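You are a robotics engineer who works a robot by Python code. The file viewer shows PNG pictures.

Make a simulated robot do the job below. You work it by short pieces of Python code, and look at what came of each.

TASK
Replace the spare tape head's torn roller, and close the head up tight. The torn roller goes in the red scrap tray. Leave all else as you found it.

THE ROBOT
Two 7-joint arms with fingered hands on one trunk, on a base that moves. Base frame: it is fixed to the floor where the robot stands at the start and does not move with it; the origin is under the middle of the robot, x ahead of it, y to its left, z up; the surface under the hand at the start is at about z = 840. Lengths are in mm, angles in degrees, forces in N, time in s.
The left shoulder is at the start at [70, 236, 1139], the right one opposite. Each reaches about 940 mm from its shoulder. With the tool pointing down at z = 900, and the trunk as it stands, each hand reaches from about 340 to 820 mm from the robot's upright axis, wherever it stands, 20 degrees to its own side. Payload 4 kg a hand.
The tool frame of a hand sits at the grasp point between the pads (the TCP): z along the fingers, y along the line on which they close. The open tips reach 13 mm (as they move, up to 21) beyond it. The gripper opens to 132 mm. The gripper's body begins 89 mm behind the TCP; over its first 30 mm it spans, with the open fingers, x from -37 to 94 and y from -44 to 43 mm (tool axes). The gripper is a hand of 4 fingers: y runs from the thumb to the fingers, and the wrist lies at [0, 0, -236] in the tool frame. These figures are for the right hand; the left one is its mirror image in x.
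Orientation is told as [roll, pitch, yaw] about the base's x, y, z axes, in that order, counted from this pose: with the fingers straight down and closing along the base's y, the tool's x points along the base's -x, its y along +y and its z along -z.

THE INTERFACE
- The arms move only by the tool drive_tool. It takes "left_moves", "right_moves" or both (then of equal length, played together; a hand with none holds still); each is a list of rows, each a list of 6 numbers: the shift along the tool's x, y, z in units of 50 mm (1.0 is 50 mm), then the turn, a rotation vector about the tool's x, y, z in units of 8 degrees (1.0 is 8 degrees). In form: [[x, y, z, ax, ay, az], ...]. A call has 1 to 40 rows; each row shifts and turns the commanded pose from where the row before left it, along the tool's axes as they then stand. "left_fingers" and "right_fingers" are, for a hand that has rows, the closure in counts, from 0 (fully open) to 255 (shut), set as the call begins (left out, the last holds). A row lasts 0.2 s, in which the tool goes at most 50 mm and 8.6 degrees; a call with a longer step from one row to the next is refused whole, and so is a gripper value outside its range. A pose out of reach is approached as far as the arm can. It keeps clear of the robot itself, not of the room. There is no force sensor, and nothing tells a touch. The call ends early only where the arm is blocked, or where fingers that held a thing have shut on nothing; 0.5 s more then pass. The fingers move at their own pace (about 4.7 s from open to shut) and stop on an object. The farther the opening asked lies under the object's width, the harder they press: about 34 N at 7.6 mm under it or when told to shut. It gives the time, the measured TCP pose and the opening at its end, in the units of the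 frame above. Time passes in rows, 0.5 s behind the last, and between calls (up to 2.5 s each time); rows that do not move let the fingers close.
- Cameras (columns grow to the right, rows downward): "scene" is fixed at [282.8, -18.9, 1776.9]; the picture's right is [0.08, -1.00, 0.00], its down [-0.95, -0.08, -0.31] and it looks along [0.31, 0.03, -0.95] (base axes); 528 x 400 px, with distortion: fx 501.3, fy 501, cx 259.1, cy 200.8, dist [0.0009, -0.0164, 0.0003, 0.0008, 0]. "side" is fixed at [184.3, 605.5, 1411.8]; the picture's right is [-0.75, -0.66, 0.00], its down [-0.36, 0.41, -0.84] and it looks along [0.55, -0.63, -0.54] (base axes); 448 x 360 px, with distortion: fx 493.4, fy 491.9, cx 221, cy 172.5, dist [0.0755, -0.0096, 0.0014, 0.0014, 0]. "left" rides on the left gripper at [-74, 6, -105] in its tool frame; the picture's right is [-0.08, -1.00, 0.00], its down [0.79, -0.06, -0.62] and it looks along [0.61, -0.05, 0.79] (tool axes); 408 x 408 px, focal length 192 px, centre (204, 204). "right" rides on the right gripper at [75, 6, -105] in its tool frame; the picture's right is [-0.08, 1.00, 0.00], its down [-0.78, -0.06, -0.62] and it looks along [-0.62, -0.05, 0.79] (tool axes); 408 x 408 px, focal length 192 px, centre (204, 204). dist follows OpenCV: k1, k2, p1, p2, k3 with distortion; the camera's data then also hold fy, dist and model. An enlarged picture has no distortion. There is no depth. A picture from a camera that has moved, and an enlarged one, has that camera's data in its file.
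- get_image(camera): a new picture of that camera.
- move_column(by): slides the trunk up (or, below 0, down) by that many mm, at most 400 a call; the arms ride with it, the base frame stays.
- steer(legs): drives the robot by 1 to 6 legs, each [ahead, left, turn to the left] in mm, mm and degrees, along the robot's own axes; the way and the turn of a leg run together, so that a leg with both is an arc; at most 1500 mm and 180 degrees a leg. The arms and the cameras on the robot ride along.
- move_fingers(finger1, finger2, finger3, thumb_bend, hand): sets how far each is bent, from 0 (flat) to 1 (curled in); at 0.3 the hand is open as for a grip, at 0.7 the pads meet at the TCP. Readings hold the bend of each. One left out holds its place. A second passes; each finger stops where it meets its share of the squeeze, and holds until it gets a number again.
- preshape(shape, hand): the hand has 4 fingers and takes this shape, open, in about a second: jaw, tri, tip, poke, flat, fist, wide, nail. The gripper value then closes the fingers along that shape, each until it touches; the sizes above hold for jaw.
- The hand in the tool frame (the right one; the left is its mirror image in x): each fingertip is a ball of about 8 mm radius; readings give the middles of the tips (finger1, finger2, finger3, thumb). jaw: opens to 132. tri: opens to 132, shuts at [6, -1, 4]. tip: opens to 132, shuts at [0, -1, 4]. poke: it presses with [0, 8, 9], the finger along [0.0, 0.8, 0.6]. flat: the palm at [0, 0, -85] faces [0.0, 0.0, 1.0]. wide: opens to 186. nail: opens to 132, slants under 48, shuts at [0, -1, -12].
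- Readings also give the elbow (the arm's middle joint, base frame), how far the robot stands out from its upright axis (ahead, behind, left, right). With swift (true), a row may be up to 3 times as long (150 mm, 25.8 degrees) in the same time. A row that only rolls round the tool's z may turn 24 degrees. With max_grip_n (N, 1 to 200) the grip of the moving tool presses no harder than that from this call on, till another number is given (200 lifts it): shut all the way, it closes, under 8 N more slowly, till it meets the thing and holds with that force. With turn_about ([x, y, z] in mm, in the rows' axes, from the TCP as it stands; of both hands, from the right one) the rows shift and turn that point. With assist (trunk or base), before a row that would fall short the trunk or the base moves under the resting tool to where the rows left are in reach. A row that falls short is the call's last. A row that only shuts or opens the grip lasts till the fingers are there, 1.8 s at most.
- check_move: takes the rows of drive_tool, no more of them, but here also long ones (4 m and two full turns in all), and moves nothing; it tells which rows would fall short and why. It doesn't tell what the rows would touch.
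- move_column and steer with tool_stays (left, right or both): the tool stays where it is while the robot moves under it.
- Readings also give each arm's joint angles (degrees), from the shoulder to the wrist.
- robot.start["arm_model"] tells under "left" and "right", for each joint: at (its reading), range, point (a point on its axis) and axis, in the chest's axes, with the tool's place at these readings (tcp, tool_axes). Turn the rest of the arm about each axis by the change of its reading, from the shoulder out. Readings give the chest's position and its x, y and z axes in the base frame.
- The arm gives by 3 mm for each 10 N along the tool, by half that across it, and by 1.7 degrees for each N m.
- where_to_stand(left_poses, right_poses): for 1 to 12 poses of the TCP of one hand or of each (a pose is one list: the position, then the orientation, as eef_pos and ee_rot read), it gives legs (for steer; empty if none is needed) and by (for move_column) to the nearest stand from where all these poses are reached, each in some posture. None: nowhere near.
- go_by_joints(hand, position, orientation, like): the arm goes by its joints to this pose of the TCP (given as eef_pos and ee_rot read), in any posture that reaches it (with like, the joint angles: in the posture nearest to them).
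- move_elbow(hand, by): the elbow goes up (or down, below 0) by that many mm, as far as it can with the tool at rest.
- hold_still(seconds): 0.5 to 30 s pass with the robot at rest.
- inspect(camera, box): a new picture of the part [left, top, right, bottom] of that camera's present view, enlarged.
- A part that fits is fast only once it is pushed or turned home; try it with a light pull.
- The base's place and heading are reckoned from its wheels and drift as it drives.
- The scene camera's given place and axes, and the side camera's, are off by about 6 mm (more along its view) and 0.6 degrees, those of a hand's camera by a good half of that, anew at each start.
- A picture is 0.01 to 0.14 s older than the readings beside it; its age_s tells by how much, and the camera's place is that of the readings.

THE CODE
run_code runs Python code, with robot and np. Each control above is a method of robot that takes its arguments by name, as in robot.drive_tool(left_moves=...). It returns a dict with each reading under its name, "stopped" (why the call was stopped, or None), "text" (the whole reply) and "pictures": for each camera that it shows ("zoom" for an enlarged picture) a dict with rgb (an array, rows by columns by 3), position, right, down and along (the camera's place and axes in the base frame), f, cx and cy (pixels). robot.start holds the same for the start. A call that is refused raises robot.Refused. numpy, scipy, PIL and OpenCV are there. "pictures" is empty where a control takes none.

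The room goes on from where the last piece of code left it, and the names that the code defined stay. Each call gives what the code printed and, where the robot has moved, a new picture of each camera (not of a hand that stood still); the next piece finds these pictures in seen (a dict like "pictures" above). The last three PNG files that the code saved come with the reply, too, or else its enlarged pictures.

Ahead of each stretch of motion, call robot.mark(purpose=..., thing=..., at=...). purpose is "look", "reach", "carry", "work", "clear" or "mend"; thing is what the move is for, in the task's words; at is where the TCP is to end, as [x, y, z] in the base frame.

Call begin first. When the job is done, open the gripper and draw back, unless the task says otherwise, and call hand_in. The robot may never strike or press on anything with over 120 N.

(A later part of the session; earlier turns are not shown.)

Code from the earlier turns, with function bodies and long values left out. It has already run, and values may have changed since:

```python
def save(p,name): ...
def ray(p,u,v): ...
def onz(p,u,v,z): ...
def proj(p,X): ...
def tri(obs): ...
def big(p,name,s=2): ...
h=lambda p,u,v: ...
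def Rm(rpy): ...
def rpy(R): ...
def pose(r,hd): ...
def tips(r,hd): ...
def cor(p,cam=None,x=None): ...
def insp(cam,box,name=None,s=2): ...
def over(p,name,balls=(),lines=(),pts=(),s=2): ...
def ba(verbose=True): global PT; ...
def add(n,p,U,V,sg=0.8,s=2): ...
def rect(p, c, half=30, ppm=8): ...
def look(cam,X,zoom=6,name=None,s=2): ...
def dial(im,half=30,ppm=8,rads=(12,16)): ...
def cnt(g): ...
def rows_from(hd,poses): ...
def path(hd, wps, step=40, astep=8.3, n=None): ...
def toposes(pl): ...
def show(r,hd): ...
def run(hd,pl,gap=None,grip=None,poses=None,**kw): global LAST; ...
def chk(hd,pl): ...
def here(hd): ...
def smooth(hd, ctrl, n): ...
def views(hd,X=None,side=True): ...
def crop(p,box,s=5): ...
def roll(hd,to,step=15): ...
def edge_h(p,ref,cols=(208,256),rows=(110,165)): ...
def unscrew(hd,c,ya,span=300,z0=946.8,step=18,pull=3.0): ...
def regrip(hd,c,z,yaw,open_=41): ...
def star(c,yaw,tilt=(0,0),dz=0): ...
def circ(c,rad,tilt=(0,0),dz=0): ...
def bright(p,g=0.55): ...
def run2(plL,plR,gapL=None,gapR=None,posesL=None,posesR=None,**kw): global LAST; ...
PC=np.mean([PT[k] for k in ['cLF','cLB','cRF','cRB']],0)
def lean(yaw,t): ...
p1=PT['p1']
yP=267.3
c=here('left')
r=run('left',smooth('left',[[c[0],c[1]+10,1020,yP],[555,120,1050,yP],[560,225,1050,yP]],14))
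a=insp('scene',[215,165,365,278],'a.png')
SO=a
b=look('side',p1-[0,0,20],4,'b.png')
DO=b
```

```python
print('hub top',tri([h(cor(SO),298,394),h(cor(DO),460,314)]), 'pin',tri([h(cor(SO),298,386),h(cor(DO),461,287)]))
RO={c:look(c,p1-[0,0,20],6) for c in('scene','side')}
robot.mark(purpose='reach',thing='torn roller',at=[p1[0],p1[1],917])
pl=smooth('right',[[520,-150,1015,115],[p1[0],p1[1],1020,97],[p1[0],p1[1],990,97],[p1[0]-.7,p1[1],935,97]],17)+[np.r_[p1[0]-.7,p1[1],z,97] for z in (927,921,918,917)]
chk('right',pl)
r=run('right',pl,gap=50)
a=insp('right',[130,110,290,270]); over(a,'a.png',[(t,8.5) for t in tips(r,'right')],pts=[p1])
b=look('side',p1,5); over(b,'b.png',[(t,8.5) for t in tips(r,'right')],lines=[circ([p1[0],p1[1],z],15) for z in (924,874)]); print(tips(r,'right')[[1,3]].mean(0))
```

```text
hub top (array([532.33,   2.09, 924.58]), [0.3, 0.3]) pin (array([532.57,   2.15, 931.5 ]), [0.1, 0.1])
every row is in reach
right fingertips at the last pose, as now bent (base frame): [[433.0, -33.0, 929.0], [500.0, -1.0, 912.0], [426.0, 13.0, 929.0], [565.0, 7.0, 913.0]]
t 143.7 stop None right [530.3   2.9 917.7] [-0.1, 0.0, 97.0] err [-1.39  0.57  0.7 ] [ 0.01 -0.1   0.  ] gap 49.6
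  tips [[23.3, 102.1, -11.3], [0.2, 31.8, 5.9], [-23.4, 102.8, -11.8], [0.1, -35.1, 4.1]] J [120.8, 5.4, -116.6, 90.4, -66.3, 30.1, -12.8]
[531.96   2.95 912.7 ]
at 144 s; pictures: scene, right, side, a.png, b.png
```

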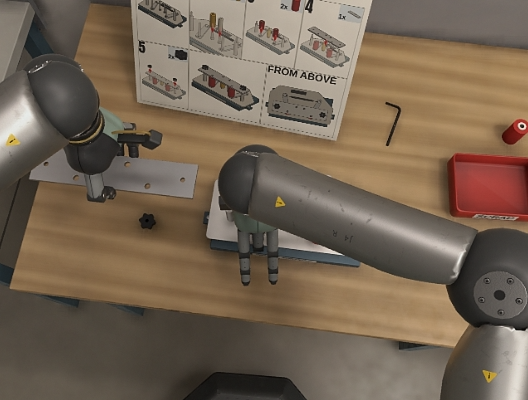

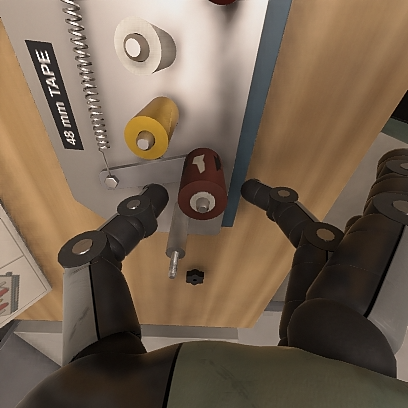

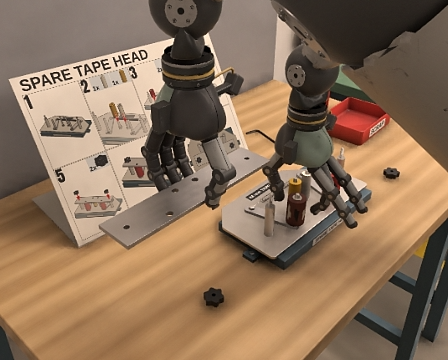

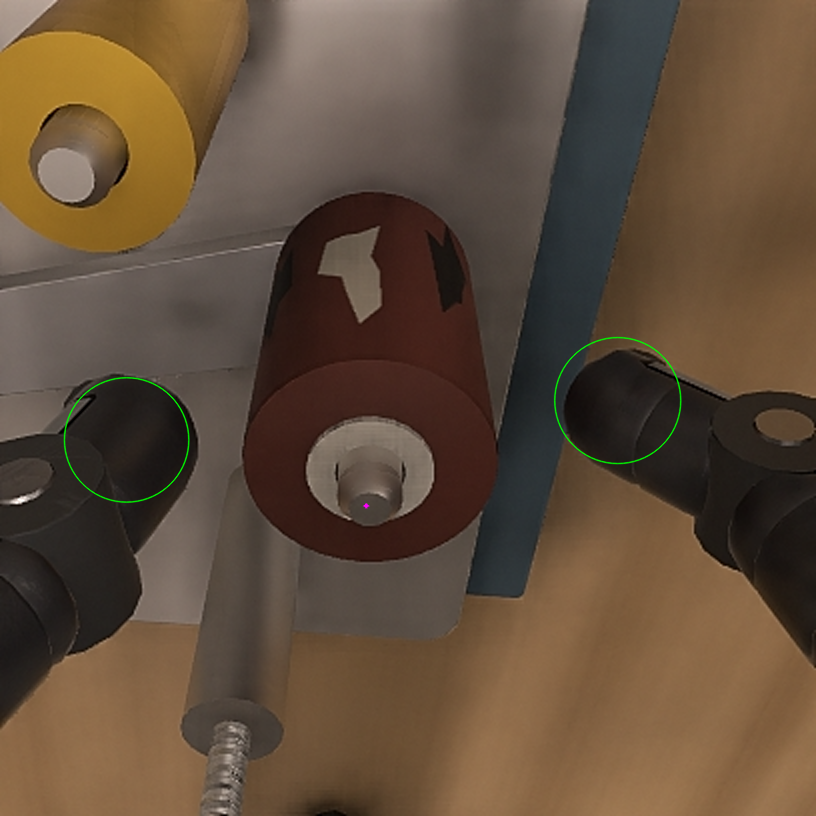

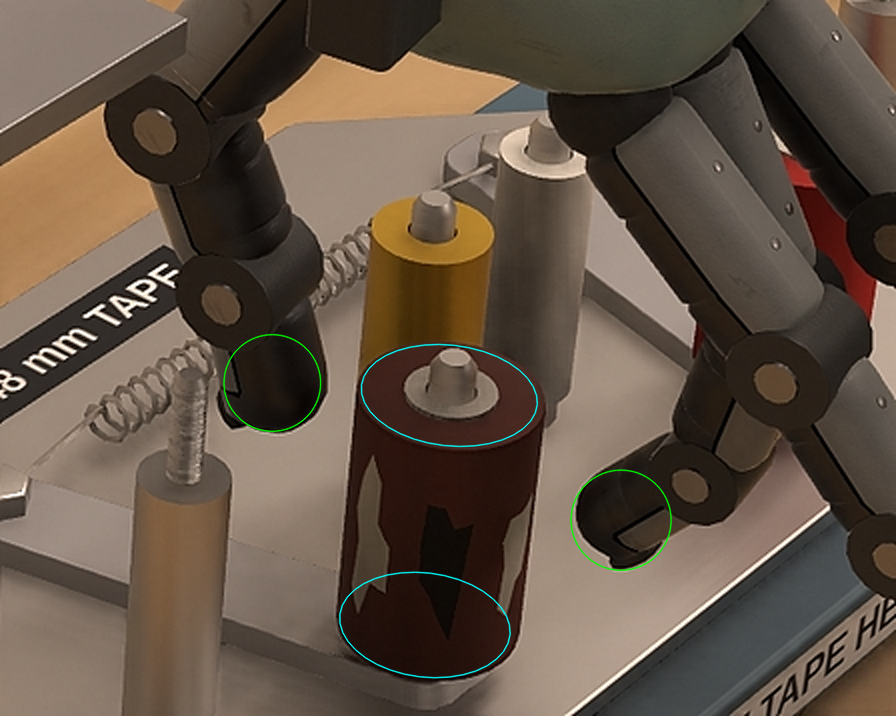

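```python
add('p1',a,369,509);add('p2',a,66,175)
r=run('right',[here('right')],gap=22,grip=20)
a=insp('right',[130,110,290,270],'c.png')
if 27<r['right_finger_gap']<35:
    robot.mark(purpose='carry',thing='torn roller, to the red scrap tray',at=[648,-430,888])
    c=here('right')
    r=run('right',[[c[0]+.4,c[1],z,97] for z in (920,925,932,941,951,961,971,980,988)])
a=insp('right',[130,110,290,270],'a.png'); b=look('side',p1,4,'b.png')
```

```text
t 145.2 stop None right [530.7   3.  917.4] [-0.1, 0.0, 97.0] err [-0.99  0.67  0.4 ] [ 0.01 -0.1   0.  ] gap 26.5
  tips [[22.8, 92.6, -3.5], [0.5, 19.6, 4.7], [-23.1, 92.5, -4.3], [0.1, -23.5, 3.1]] J [120.8, 5.4, -116.7, 90.4, -66.3, 30.1, -12.8]
at 145 s; pictures: scene, right, side, c.png, a.png, b.png
```

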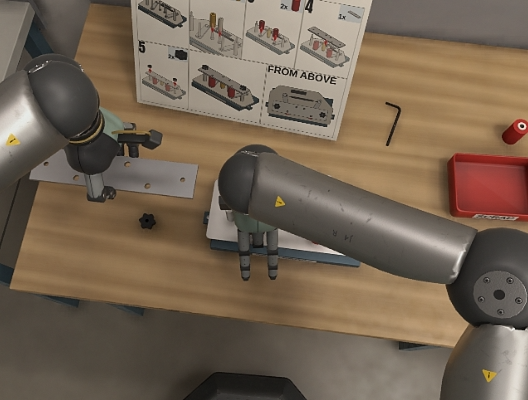

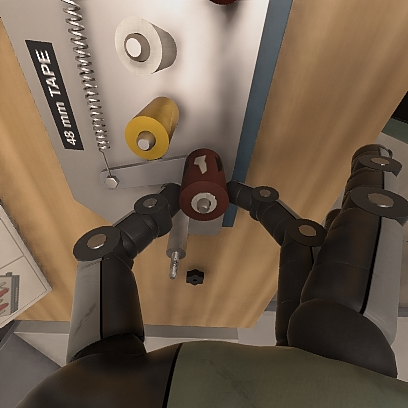

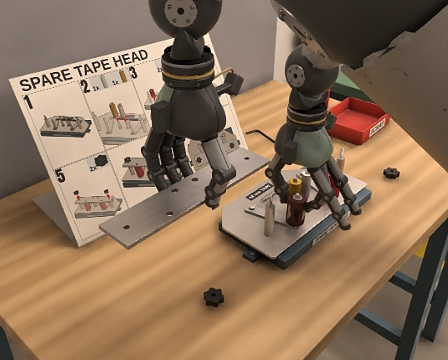

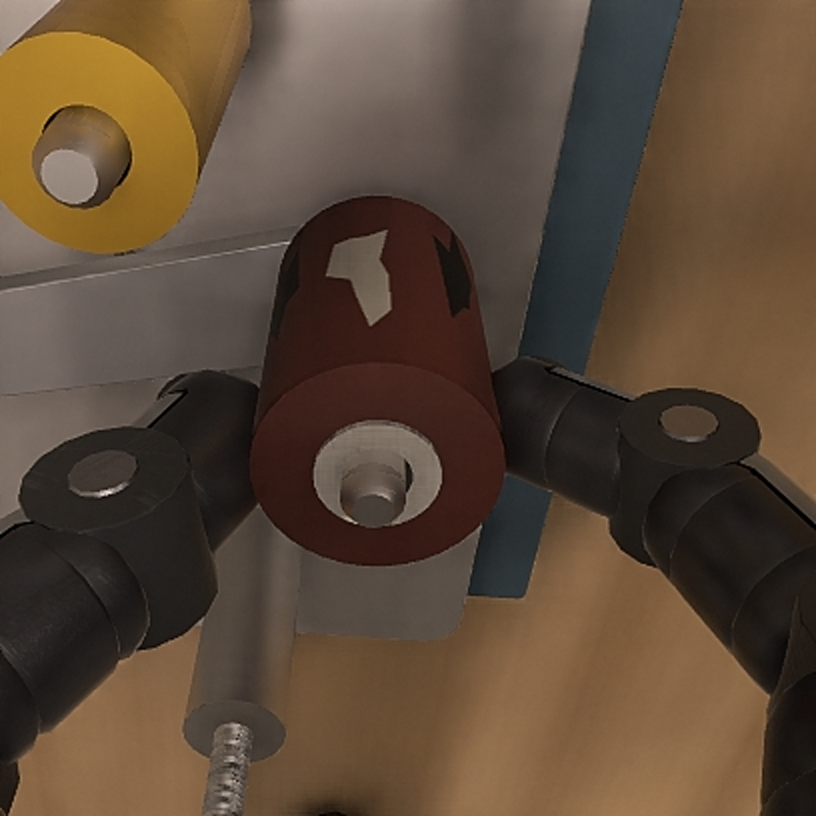

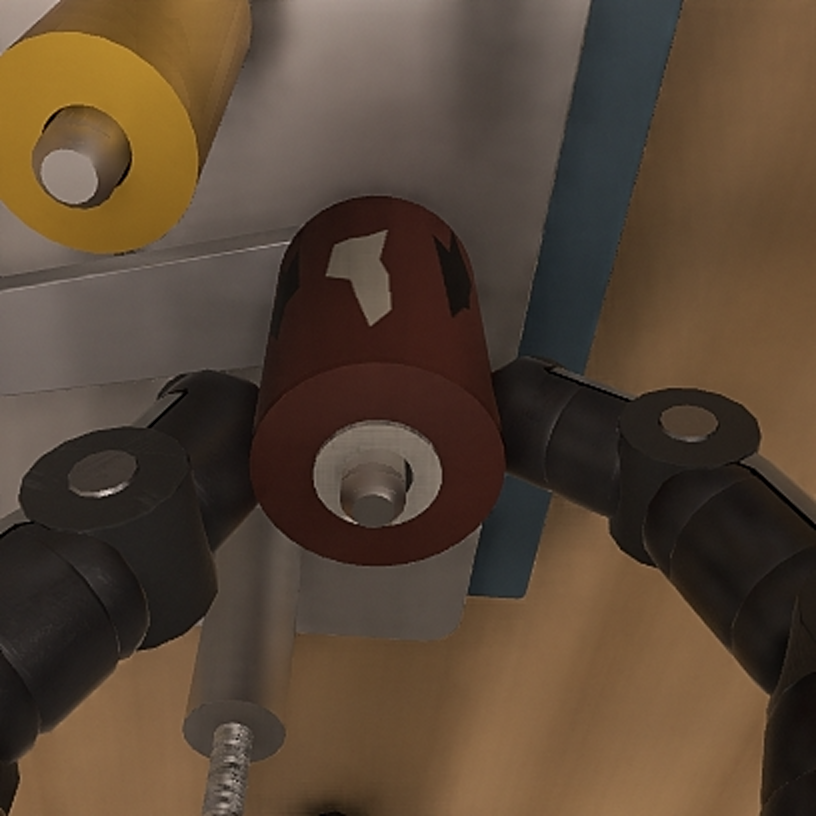

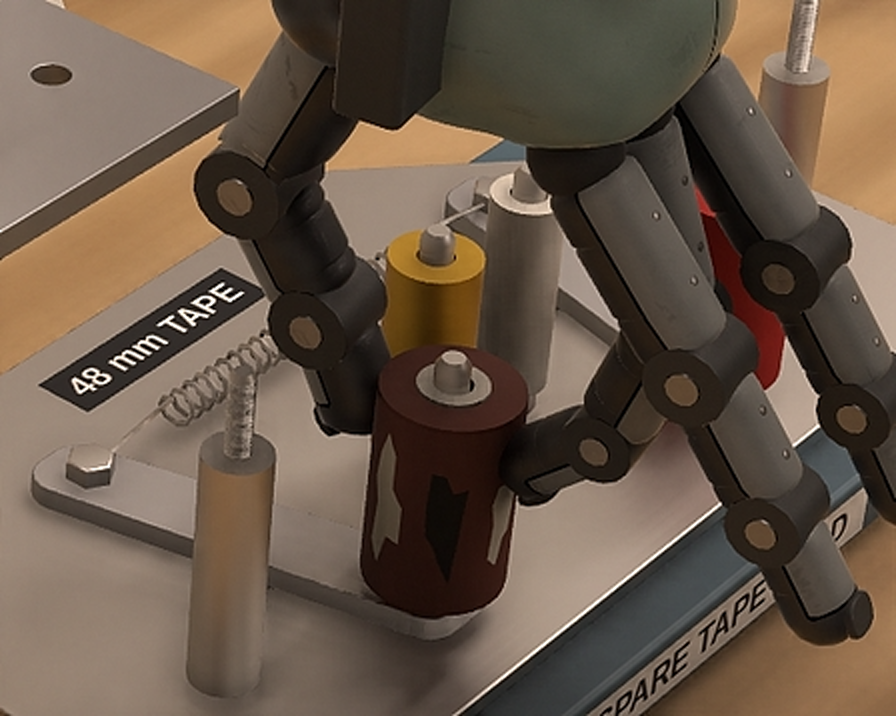

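```python
robot.mark(purpose='carry',thing='torn roller, to the red scrap tray',at=[648,-430,888])
c=here('right')
r=run('right',[[c[0]+.6,c[1],z,97] for z in (920,925,932,941,951,961,971,980,988)])
a=insp('right',[130,110,290,270],'a.png'); b=look('side',p1,4,'b.png')
```

```text
t 147.6 stop None right [532.3   2.8 988.9] [-0.1, 0.0, 97.0] err [0.01 0.47 0.9 ] [ 0.01 -0.1   0.  ] gap 26.5
  tips [[22.8, 78.0, 2.1], [0.5, 19.6, 4.7], [-22.5, 78.7, 3.5], [0.3, -21.5, 3.3]] J [128.1, 4.9, -115.5, 87.5, -70.2, 38.4, -16.2]
at 148 s; pictures: scene, right, side, a.png, b.png
```

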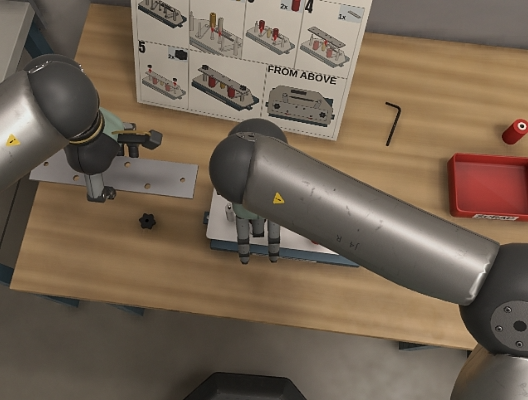

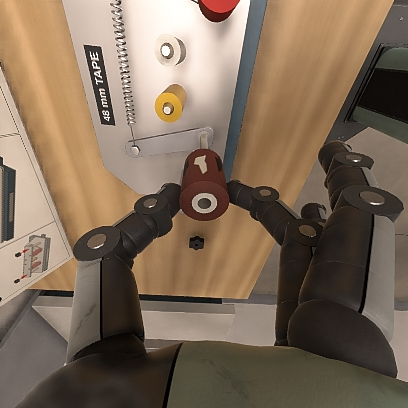

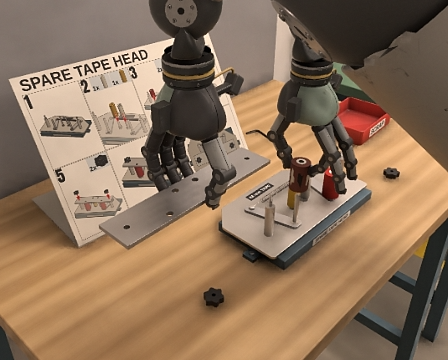

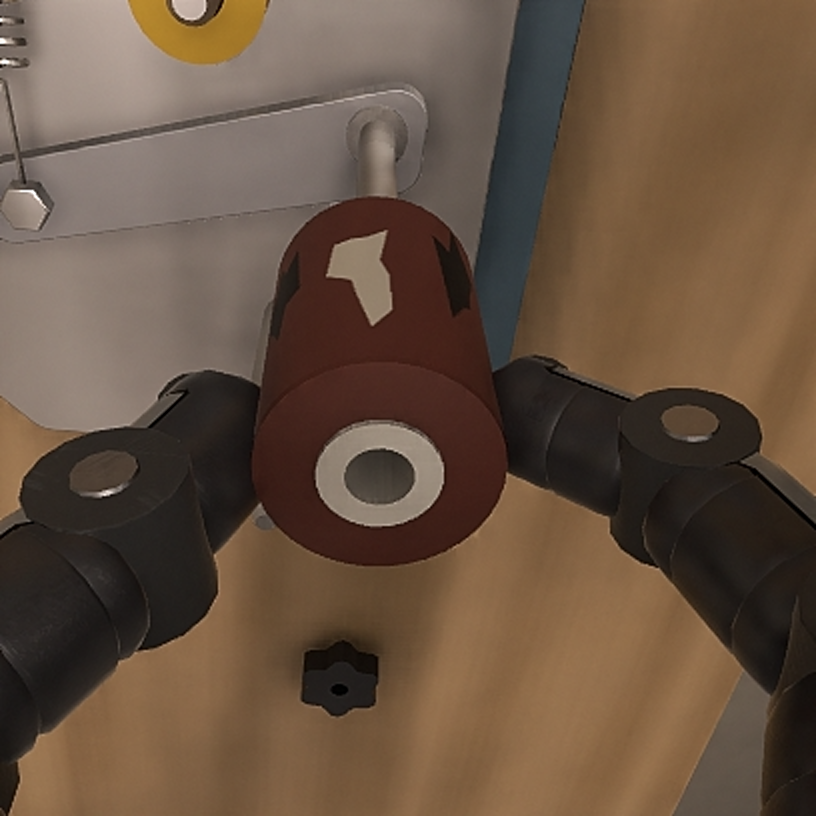

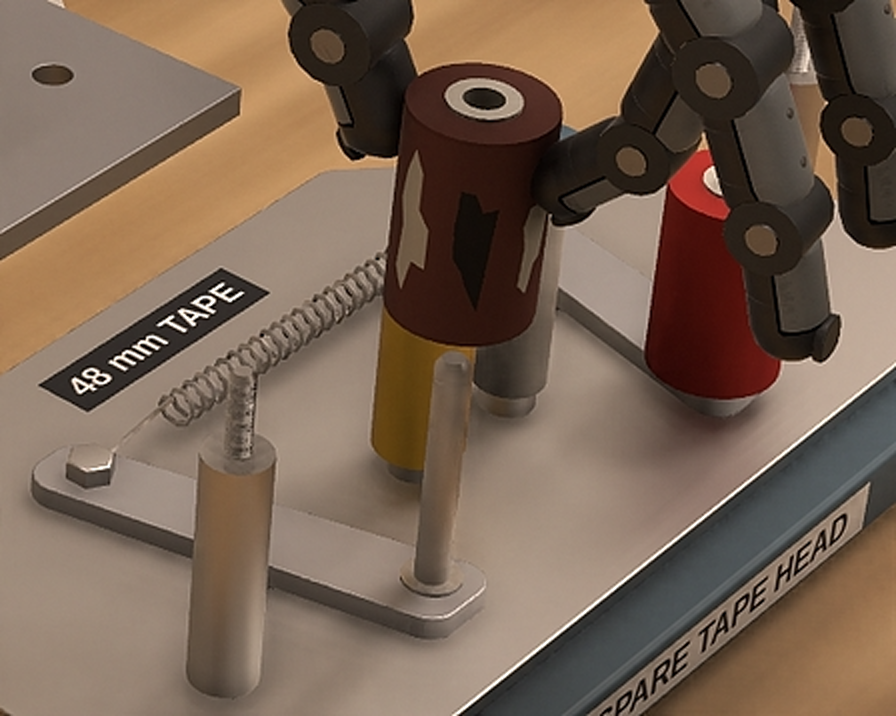

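```python
TORN=(a,b,r)
pl=smooth('right',[[535,-10,1045,95],[590,-250,1050,50],[648,-422,1030,0],[648,-422,960,0],[648,-422,902,0]],20)+[np.r_[648,-422,z,0] for z in (896,892,890)]
chk('right',pl)
r=run('right',pl)
a=insp('right',[130,110,290,270],'a.png'); b=look('side',np.array([690,-450,880]),4,'b.png'); big(look('scene',p1,6),'c.png')
```

```text
every row is in reach
right fingertips at the last pose, as now bent (base frame): [[625.0, -344.0, 887.0], [648.0, -402.0, 885.0], [671.0, -344.0, 886.0], [648.0, -444.0, 887.0]]
Traceback (most recent call last):
  File "code44", line 4, in <module>
    r=run('right',pl)
  File "code11", line 31, in run
    r=robot.drive_tool(**a,**kw); CMD[hd]=list(poses[-1]); YAW[hd]=float(pl[-1][3]); LAST=r; show(r,hd)
Refused: row 7 steps farther than a row can; nothing moved
at 148 s; pictures: scene, side
```

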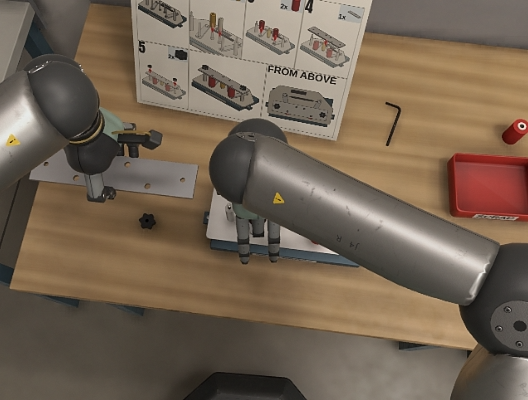

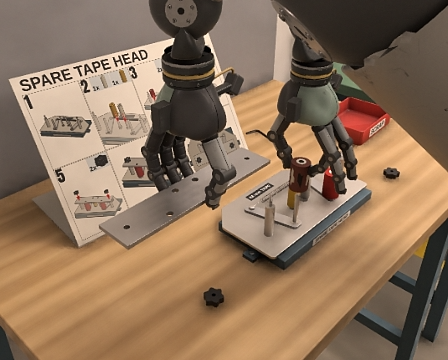

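```python
pl=smooth('right',[[535,-10,1045,85],[590,-250,1050,45],[648,-422,1030,5],[648,-422,960,0],[648,-422,902,0]],24)+[np.r_[648,-422,z,0] for z in (896,892,890)]
r=run('right',pl)
a=insp('right',[130,110,290,270],'a.png'); b=look('side',np.array([690,-450,880]),4,'b.png'); big(look('scene',p1,6),'c.png')
```

```text
t 153.9 stop None right [ 647.3 -422.3  891.3] [0.1, 0.1, 0.3] err [-0.7 -0.3  1.3] [0.1 0.1 0.3] gap 26.5
  tips [[22.8, 78.0, 2.1], [0.5, 19.6, 4.7], [-22.5, 78.7, 3.5], [0.3, -21.5, 3.3]] J [115.8, 34.0, -138.0, 59.5, -71.9, 34.7, 21.9]
at 154 s; pictures: scene, right, side, a.png, b.png, c.png
```

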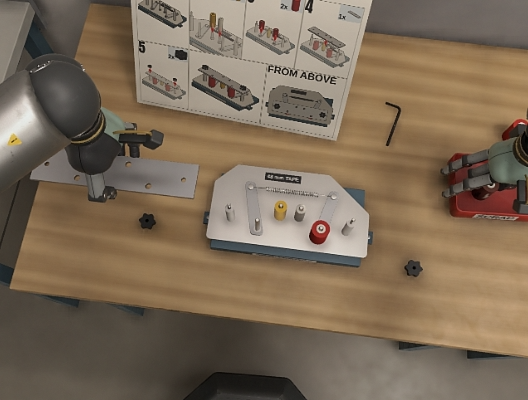

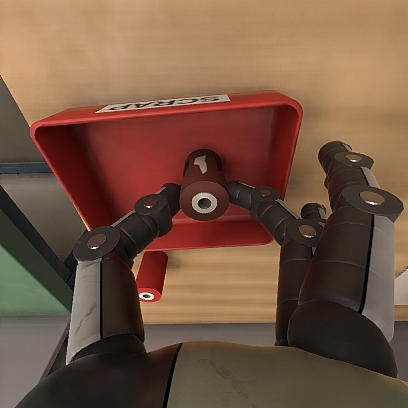

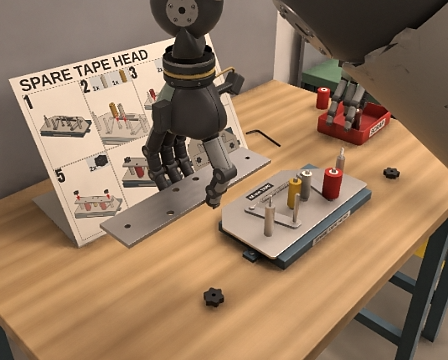

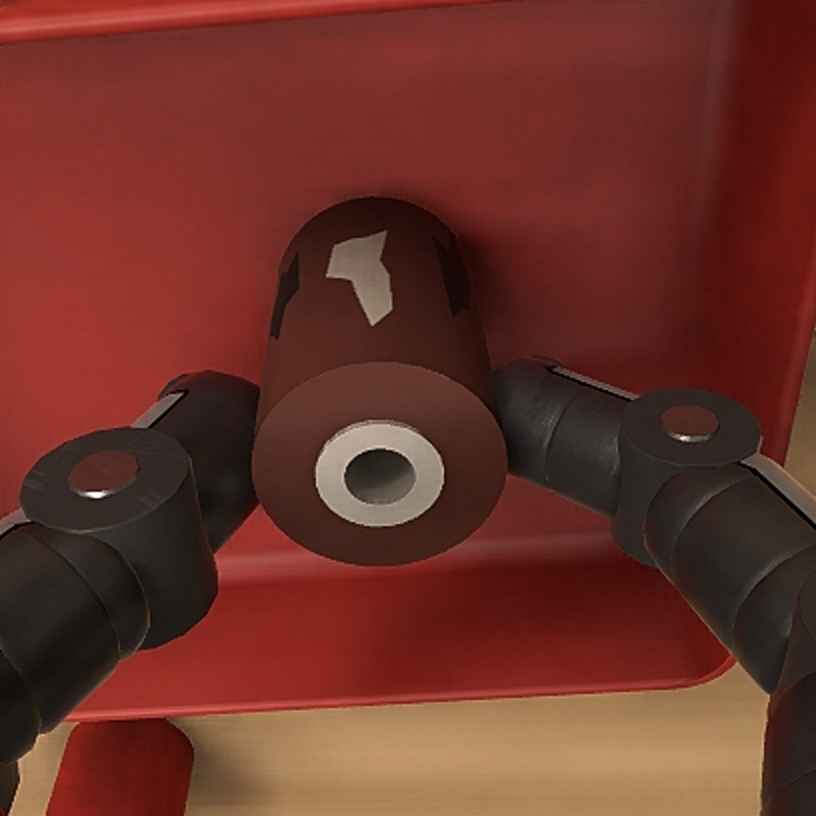

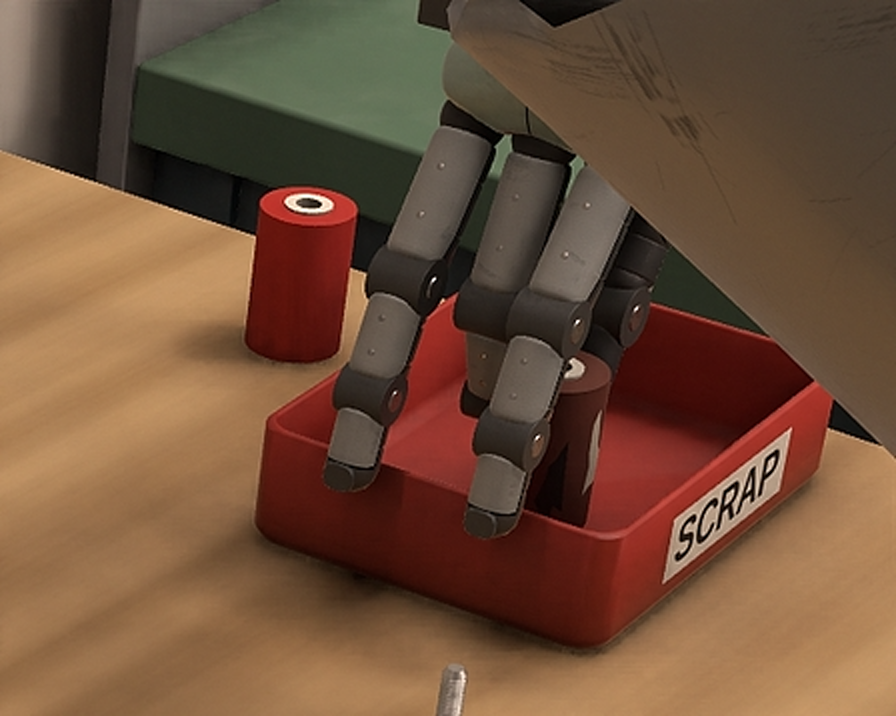

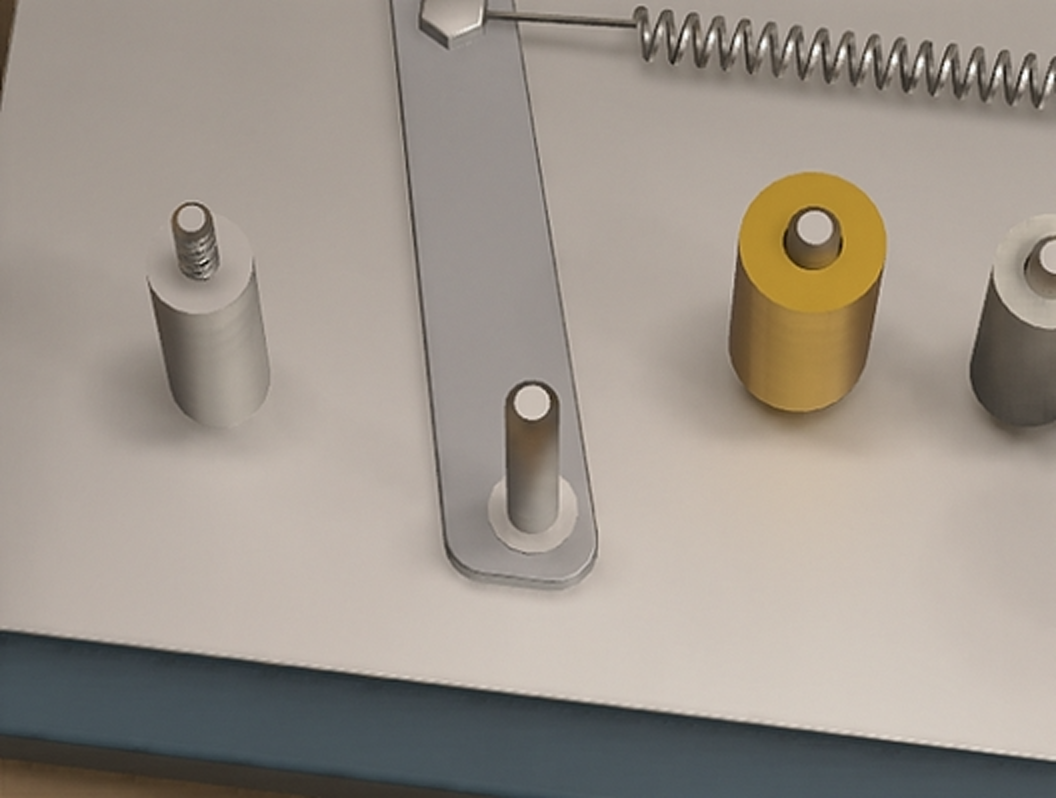

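```python
SPa=insp('right',[115,240,185,310],'c.png')
r=run('right',[np.r_[648,-422,z,0] for z in (888,886.5,886)])
robot.mark(purpose='clear',thing='torn roller',at=[648,-422,930])
r=run('right',[here('right')],gap=50)
a=insp('right',[130,110,290,270],'a.png'); b=look('side',np.array([690,-450,880]),4,'b.png')
```

```text
t 154.6 stop None right [ 646.3 -421.3  888.2] [0.2, 0.1, 0.3] err [-1.7  0.7  2.2] [0.2 0.1 0.3] gap 26.3
  tips [[22.8, 78.0, 2.1], [0.5, 19.6, 4.7], [-22.5, 78.7, 3.5], [0.3, -21.5, 3.3]] J [115.3, 33.8, -137.8, 59.3, -71.6, 34.6, 22.0]
t 156.3 stop None right [ 646.9 -421.4  887.1] [0.2, 0.1, 0.3] err [-1.1  0.6  1.1] [0.2 0.1 0.3] gap 50.1
  tips [[23.3, 99.3, -9.3], [0.4, 33.0, 5.0], [-23.0, 98.1, -9.1], [-0.1, -34.7, 3.9]] J [115.2, 33.9, -137.7, 59.5, -71.5, 34.4, 22.2]
at 156 s; pictures: scene, right, side, c.png, a.png, b.png
```

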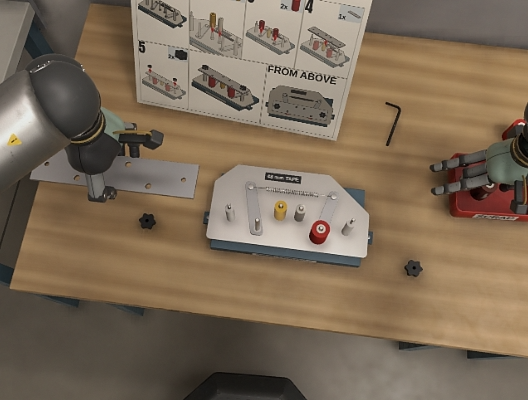

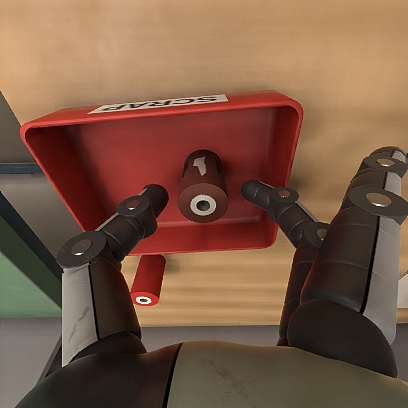

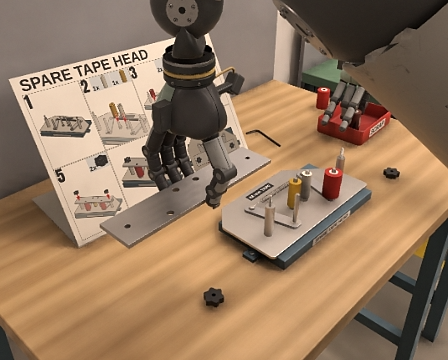

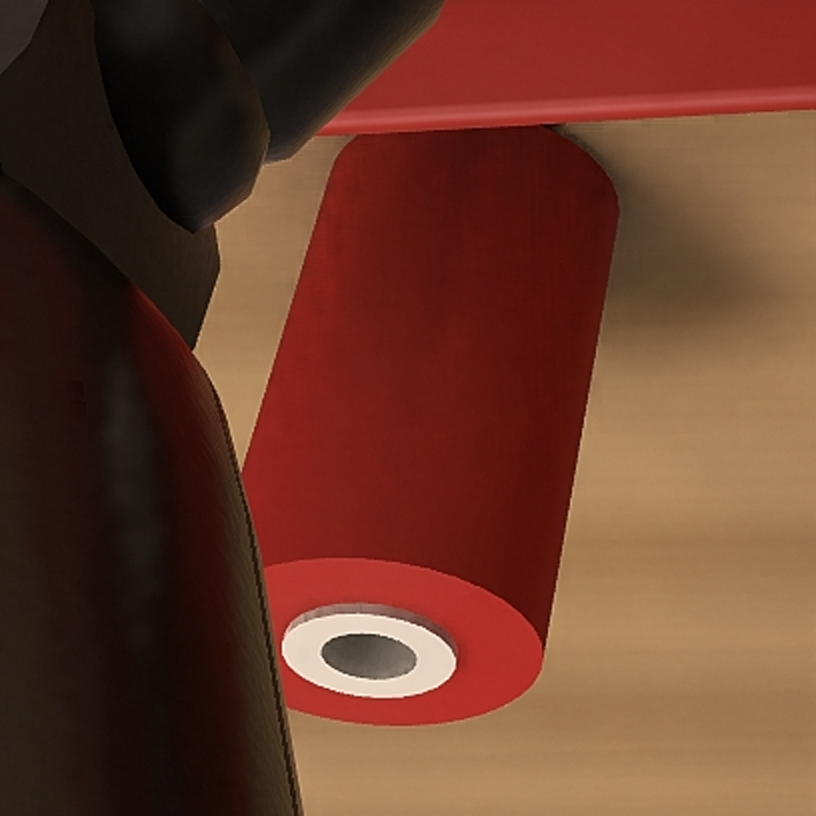

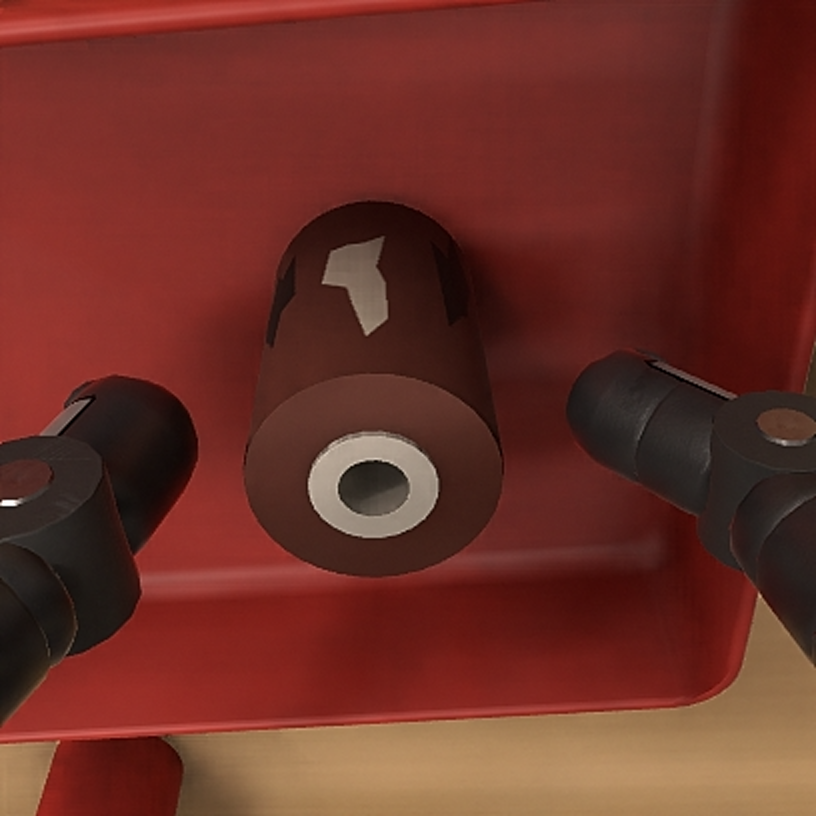

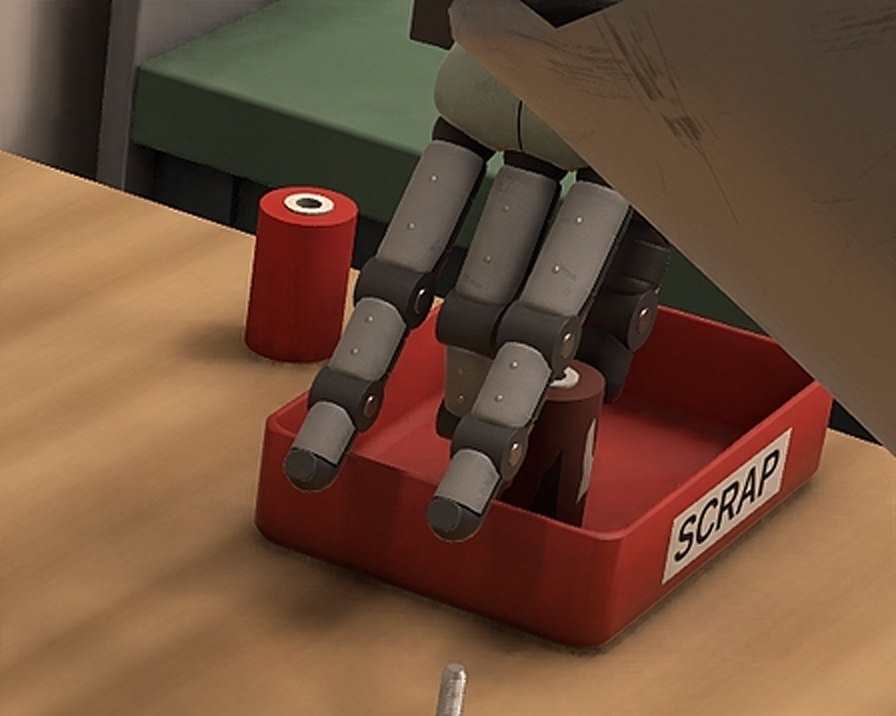

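```python
add('spare',SPa,369,656); ba(False); sp=PT['spare'].copy(); p1=PT['p1'].copy(); print(sp,p1)
LEAN={'right':0.,'left':0.}
def bez(P,n):
    P=np.array(P,float); out=[]
    for i in range(1,n+1):
        t=i/n; t=0.5*t+0.5*(3*t*t-2*t**3); Q=P.copy()
        while len(Q)>1: Q=Q[:-1]*(1-t)+Q[1:]*t
        out.append(Q[0])
    return out
def here5(hd): return np.r_[here(hd),LEAN[hd]]
def poses5(pl): return [(np.array(w[:3]),lean(w[3],w[4])) for w in pl]
def run5(hd,pl,**k):
    r=run(hd,pl,poses=poses5(pl),**k); LEAN[hd]=float(pl[-1][4]); return r
PIN=np.array([0,-0.8,4.3])
g=sp+[0,0,-12]-lean(-20,24)@PIN; print(g)
pl=bez([here5('right'),[648,-422,950,0,0],[690,-450,965,-10,16],[g[0]-8,g[1]+3,960,-20,25],[g[0],g[1],g[2]+16,-20,24]],16)+[np.r_[g+[0,0,dz],-20,24] for dz in (9,4,1,0)]
print(robot.check_move(right_moves=rows_from('right',poses5(pl)))['text'])
robot.mark(purpose='reach',thing='new roller',at=list(g))
r=run5('right',pl,gap=54)
a=insp('right',[130,110,290,270]); over(a,'a.png',[(t,8.5) for t in tips(r,'right')],pts=[sp],lines=[circ(sp-[0,0,z],16) for z in (1,12,51)])
b=look('side',sp,6,'b.png'); print(tips(r,'right')[[1,3]].mean(0)-sp)
```

```text
[ 773.91 -496.39  891.56] [532.35   2.39 931.44]
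[ 772.54 -495.04  883.49]
every row is in reach
right fingertips at the last pose, as now bent (base frame): [[783.0, -393.0, 883.0], [786.0, -464.0, 879.0], [823.0, -407.0, 901.0], [762.0, -528.0, 880.0]]
t 160.5 stop None right [ 774.4 -495.6  884.2] [0.0, -23.6, -20.0] err [ 1.86 -0.56  0.71] [ 0.14  0.38 -0.  ] gap 53.5
  tips [[22.9, 102.0, -12.0], [0.2, 33.8, 4.7], [-23.0, 100.9, -11.9], [-0.4, -36.2, 4.1]] J [103.2, 34.6, -122.3, 40.6, -59.7, 14.2, 32.5]
[  1.82  -0.98 -11.35]
at 161 s; pictures: scene, right, side, a.png, b.png
```

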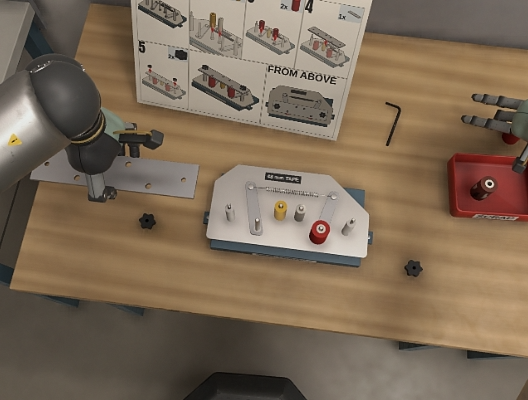

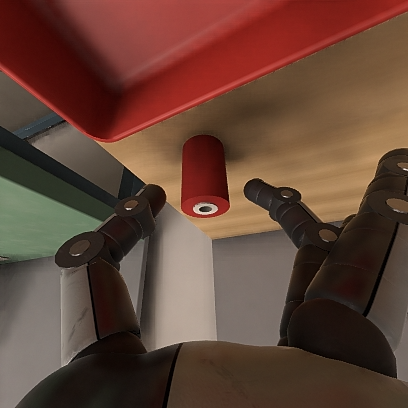

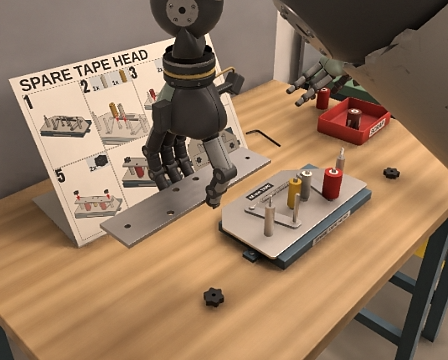

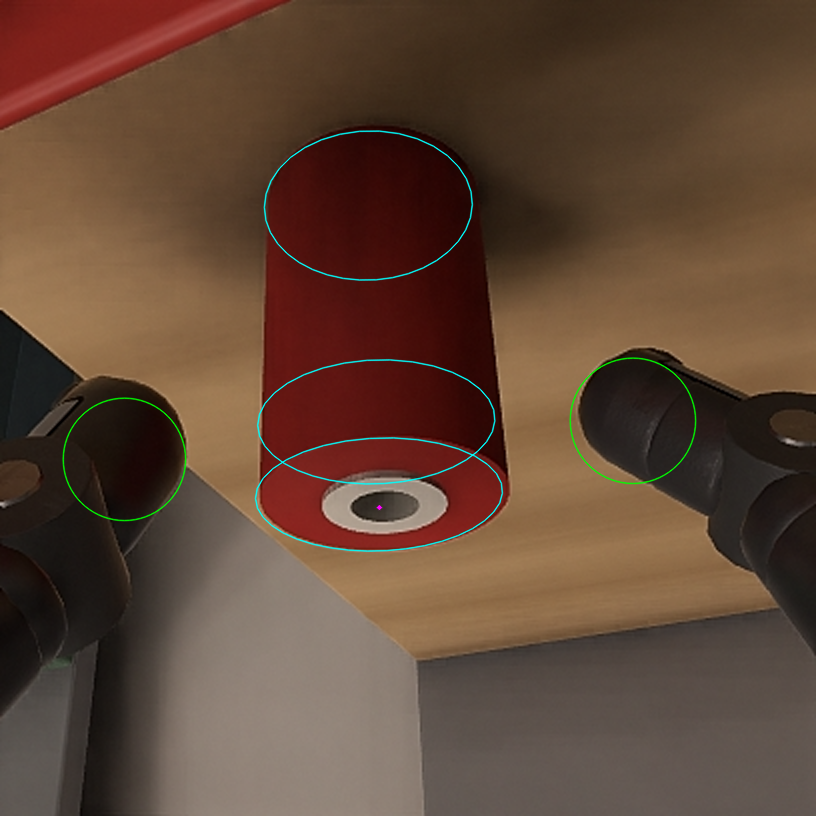

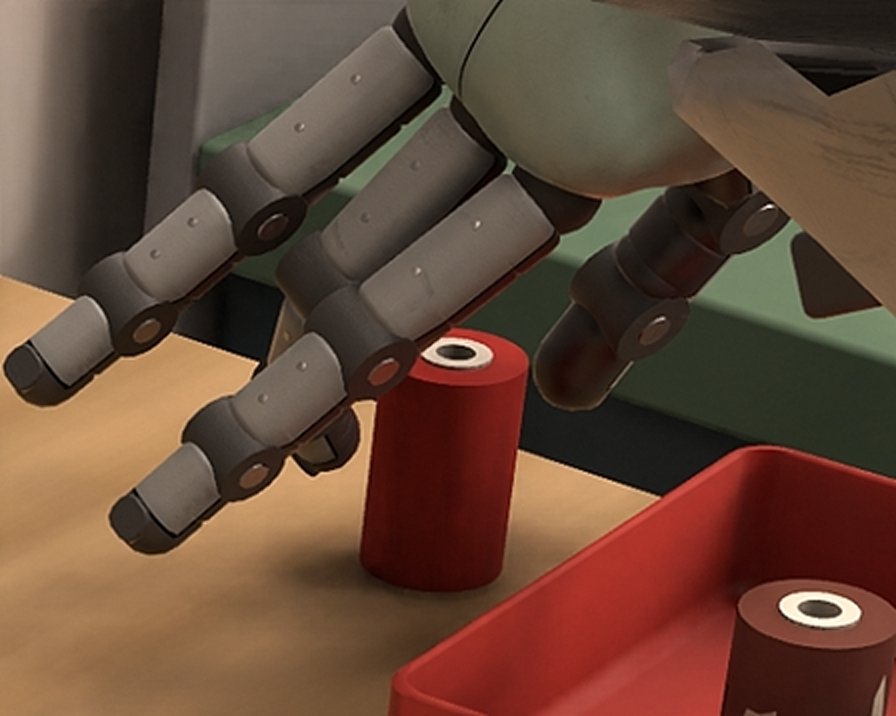

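```python
NB=a
r=run5('right',[here5('right')],gap=22,grip=20)
a=insp('right',[130,110,290,270],'a.png'); b=look('side',sp,6,'b.png'); NG=(a,b,r)
```

```text
t 162.2 stop None right [ 774.4 -495.6  883.9] [0.1, -23.6, -20.0] err [ 1.86 -0.56  0.41] [0.22 0.34 0.04] gap 29.3
  tips [[22.9, 90.9, -3.4], [0.4, 21.0, 4.5], [-22.5, 91.5, -2.4], [0.5, -21.6, 3.2]] J [103.1, 34.6, -122.3, 40.6, -59.7, 14.2, 32.5]
at 162 s; pictures: scene, right, side, a.png, b.png
```

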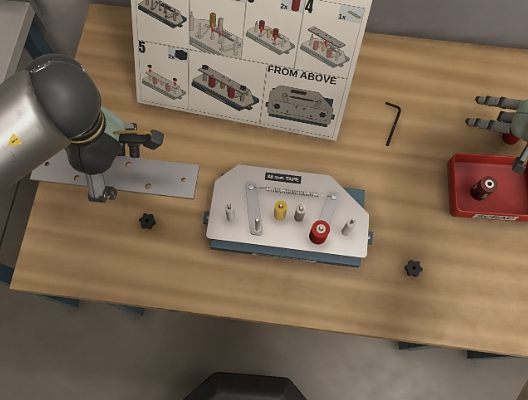

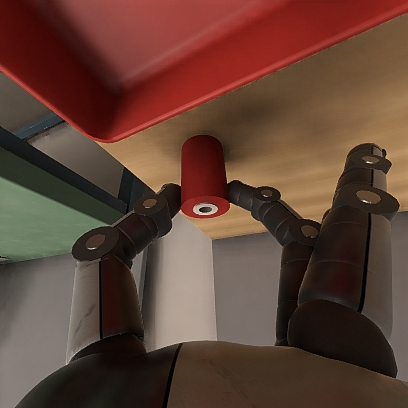

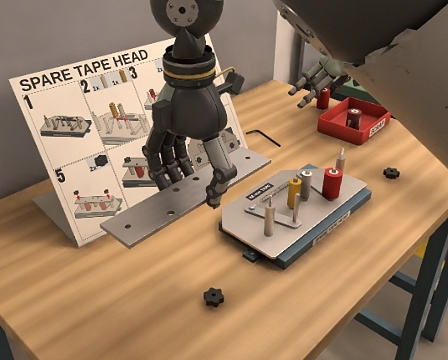

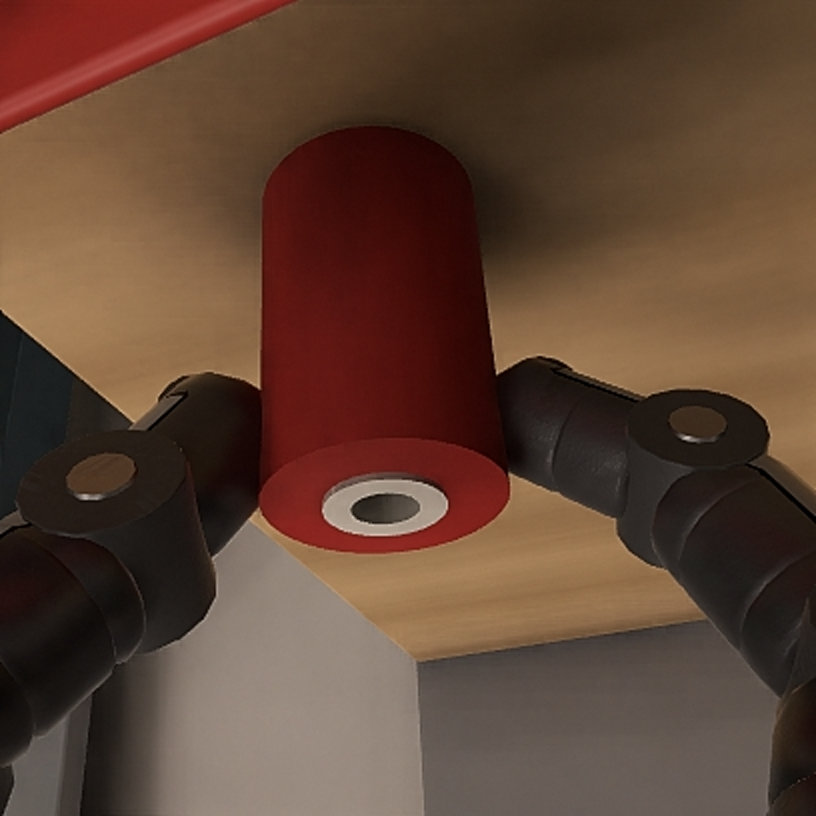

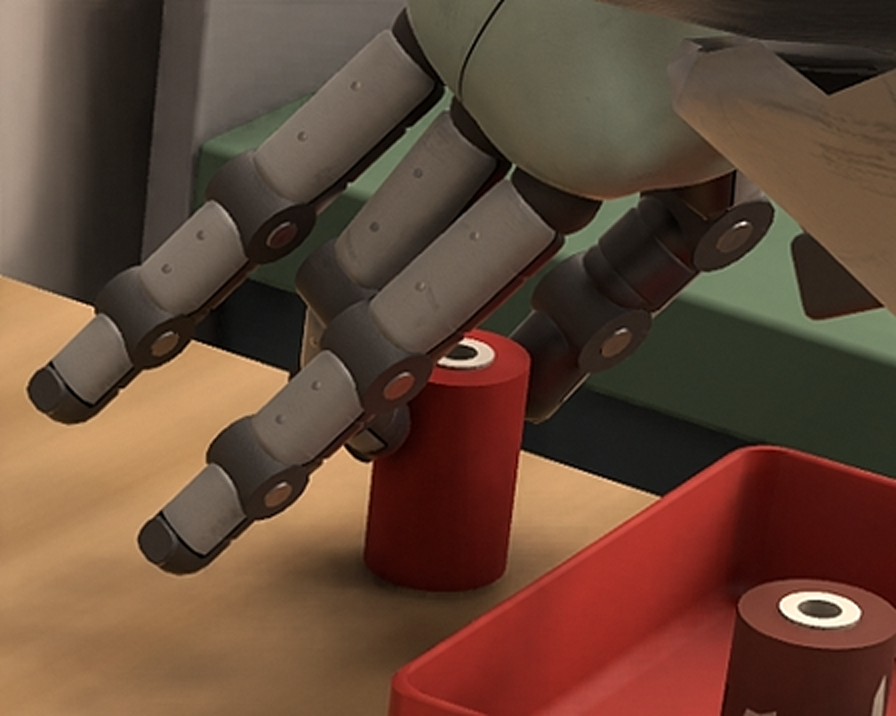

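```python
g2=np.r_[p1[:2],977.5]-lean(97,23.7)@PIN; print(g2)
robot.mark(purpose='carry',thing='new roller, onto its pin',at=[g2[0],g2[1],916])
c=here5('right')
pl=[c+[0,0,5,0,0]]+bez([c+[0,0,5,0,0],[c[0]-5,c[1]+2,1010,-15,24],[660,-330,1040,35,24],[560,-70,1030,85,23.7],[g2[0],g2[1],1030,97,23.7],[g2[0],g2[1],g2[2]+6,97,23.7]],26)+[np.r_[g2+[0,0,dz],97,23.7] for dz in (2,0,0)]
print(robot.check_move(right_moves=rows_from('right',poses5(pl)))['text']); print(np.array(pl)[::2])
r=run5('right',pl)
a=insp('right',[130,70,290,230],'a.png'); b=look('side',p1+[0,0,20],6,'b.png'); s_=look('scene',p1+[0,0,20],6,'c.png')
```

```text
[531.76   0.58 981.44]
every row is in reach
right fingertips at the last pose, as now bent (base frame): [[444.0, -32.0, 975.0], [511.0, 0.0, 978.0], [439.0, 10.0, 994.0], [553.0, 5.0, 979.0]]
[[ 772.54 -495.04  888.49  -20.     24.  ]
 [ 769.23 -491.1   915.01  -17.89   24.  ]
 [ 759.07 -475.86  944.41  -12.53   24.  ]
 [ 740.11 -444.33  972.15   -3.07   23.99]
 [ 712.57 -394.74  995.04   10.4    23.96]
 [ 678.81 -329.56 1011.53   26.76   23.93]
 [ 642.67 -255.25 1021.49   44.21   23.88]
 [ 608.32 -180.61 1025.71   60.76   23.82]
 [ 579.25 -114.37 1025.35   74.7    23.77]
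 [ 557.47  -62.78 1021.44   85.07   23.74]
 [ 543.29  -28.19 1014.79   91.74   23.71]
 [ 535.59   -9.03 1006.16   95.29   23.7 ]
 [ 532.43   -1.08  996.53   96.71   23.7 ]
 [ 531.76    0.58  987.44   97.     23.7 ]
 [ 531.76    0.58  981.44   97.     23.7 ]]
Traceback (most recent call last):
  File "code49", line 6, in <module>
    r=run5('right',pl)
  File "code47", line 13, in run5
    r=run(hd,pl,poses=poses5(pl),**k); LEAN[hd]=float(pl[-1][4]); return r
  File "code11", line 31, in run
    r=robot.drive_tool(**a,**kw); CMD[hd]=list(poses[-1]); YAW[hd]=float(pl[-1][3]); LAST=r; show(r,hd)
Refused: row 12 steps farther than a row can; nothing moved
at 162 s; pictures: scene, side
```

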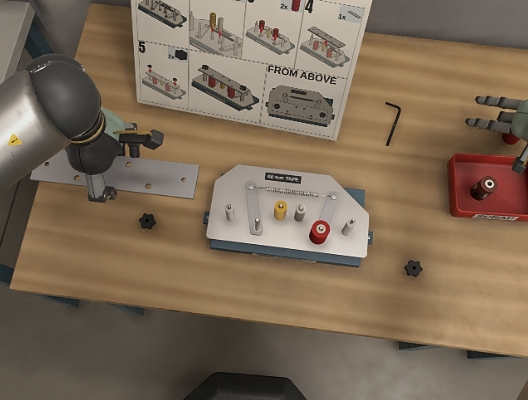

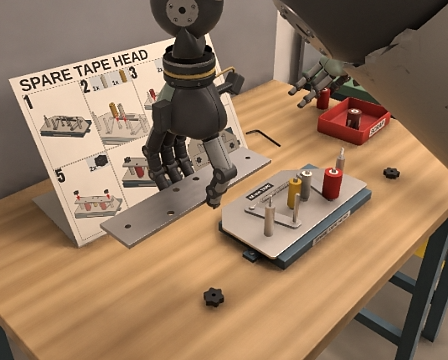

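```python
pl=[c+[0,0,5,0,0]]+bez([c+[0,0,5,0,0],[c[0]-5,c[1]+2,1010,-15,24],[660,-330,1040,35,24],[560,-70,1030,85,23.7],[g2[0],g2[1],1030,97,23.7],[g2[0],g2[1],g2[2]+6,97,23.7]],29)+[np.r_[g2+[0,0,dz],97,23.7] for dz in (2,0,0)]
r=run5('right',pl)
a=insp('right',[130,70,290,230],'a.png'); b=look('side',p1+[0,0,20],6,'b.png'); s_=look('scene',p1+[0,0,20],6,'c.png')
```

```text
t 170.1 stop None right [531.3   1.6 982.3] [0.0, -23.7, 96.9] err [-0.46  1.02  0.86] [ 0.  -0.  -0.1] gap 29.3
  tips [[22.4, 77.9, 4.4], [-0.2, 19.8, 3.5], [-23.2, 77.4, 4.4], [0.5, -21.6, 3.2]] J [119.2, 25.7, -108.3, 97.9, -56.0, 33.6, -14.5]
at 170 s; pictures: scene, right, side, a.png, b.png, c.png
```

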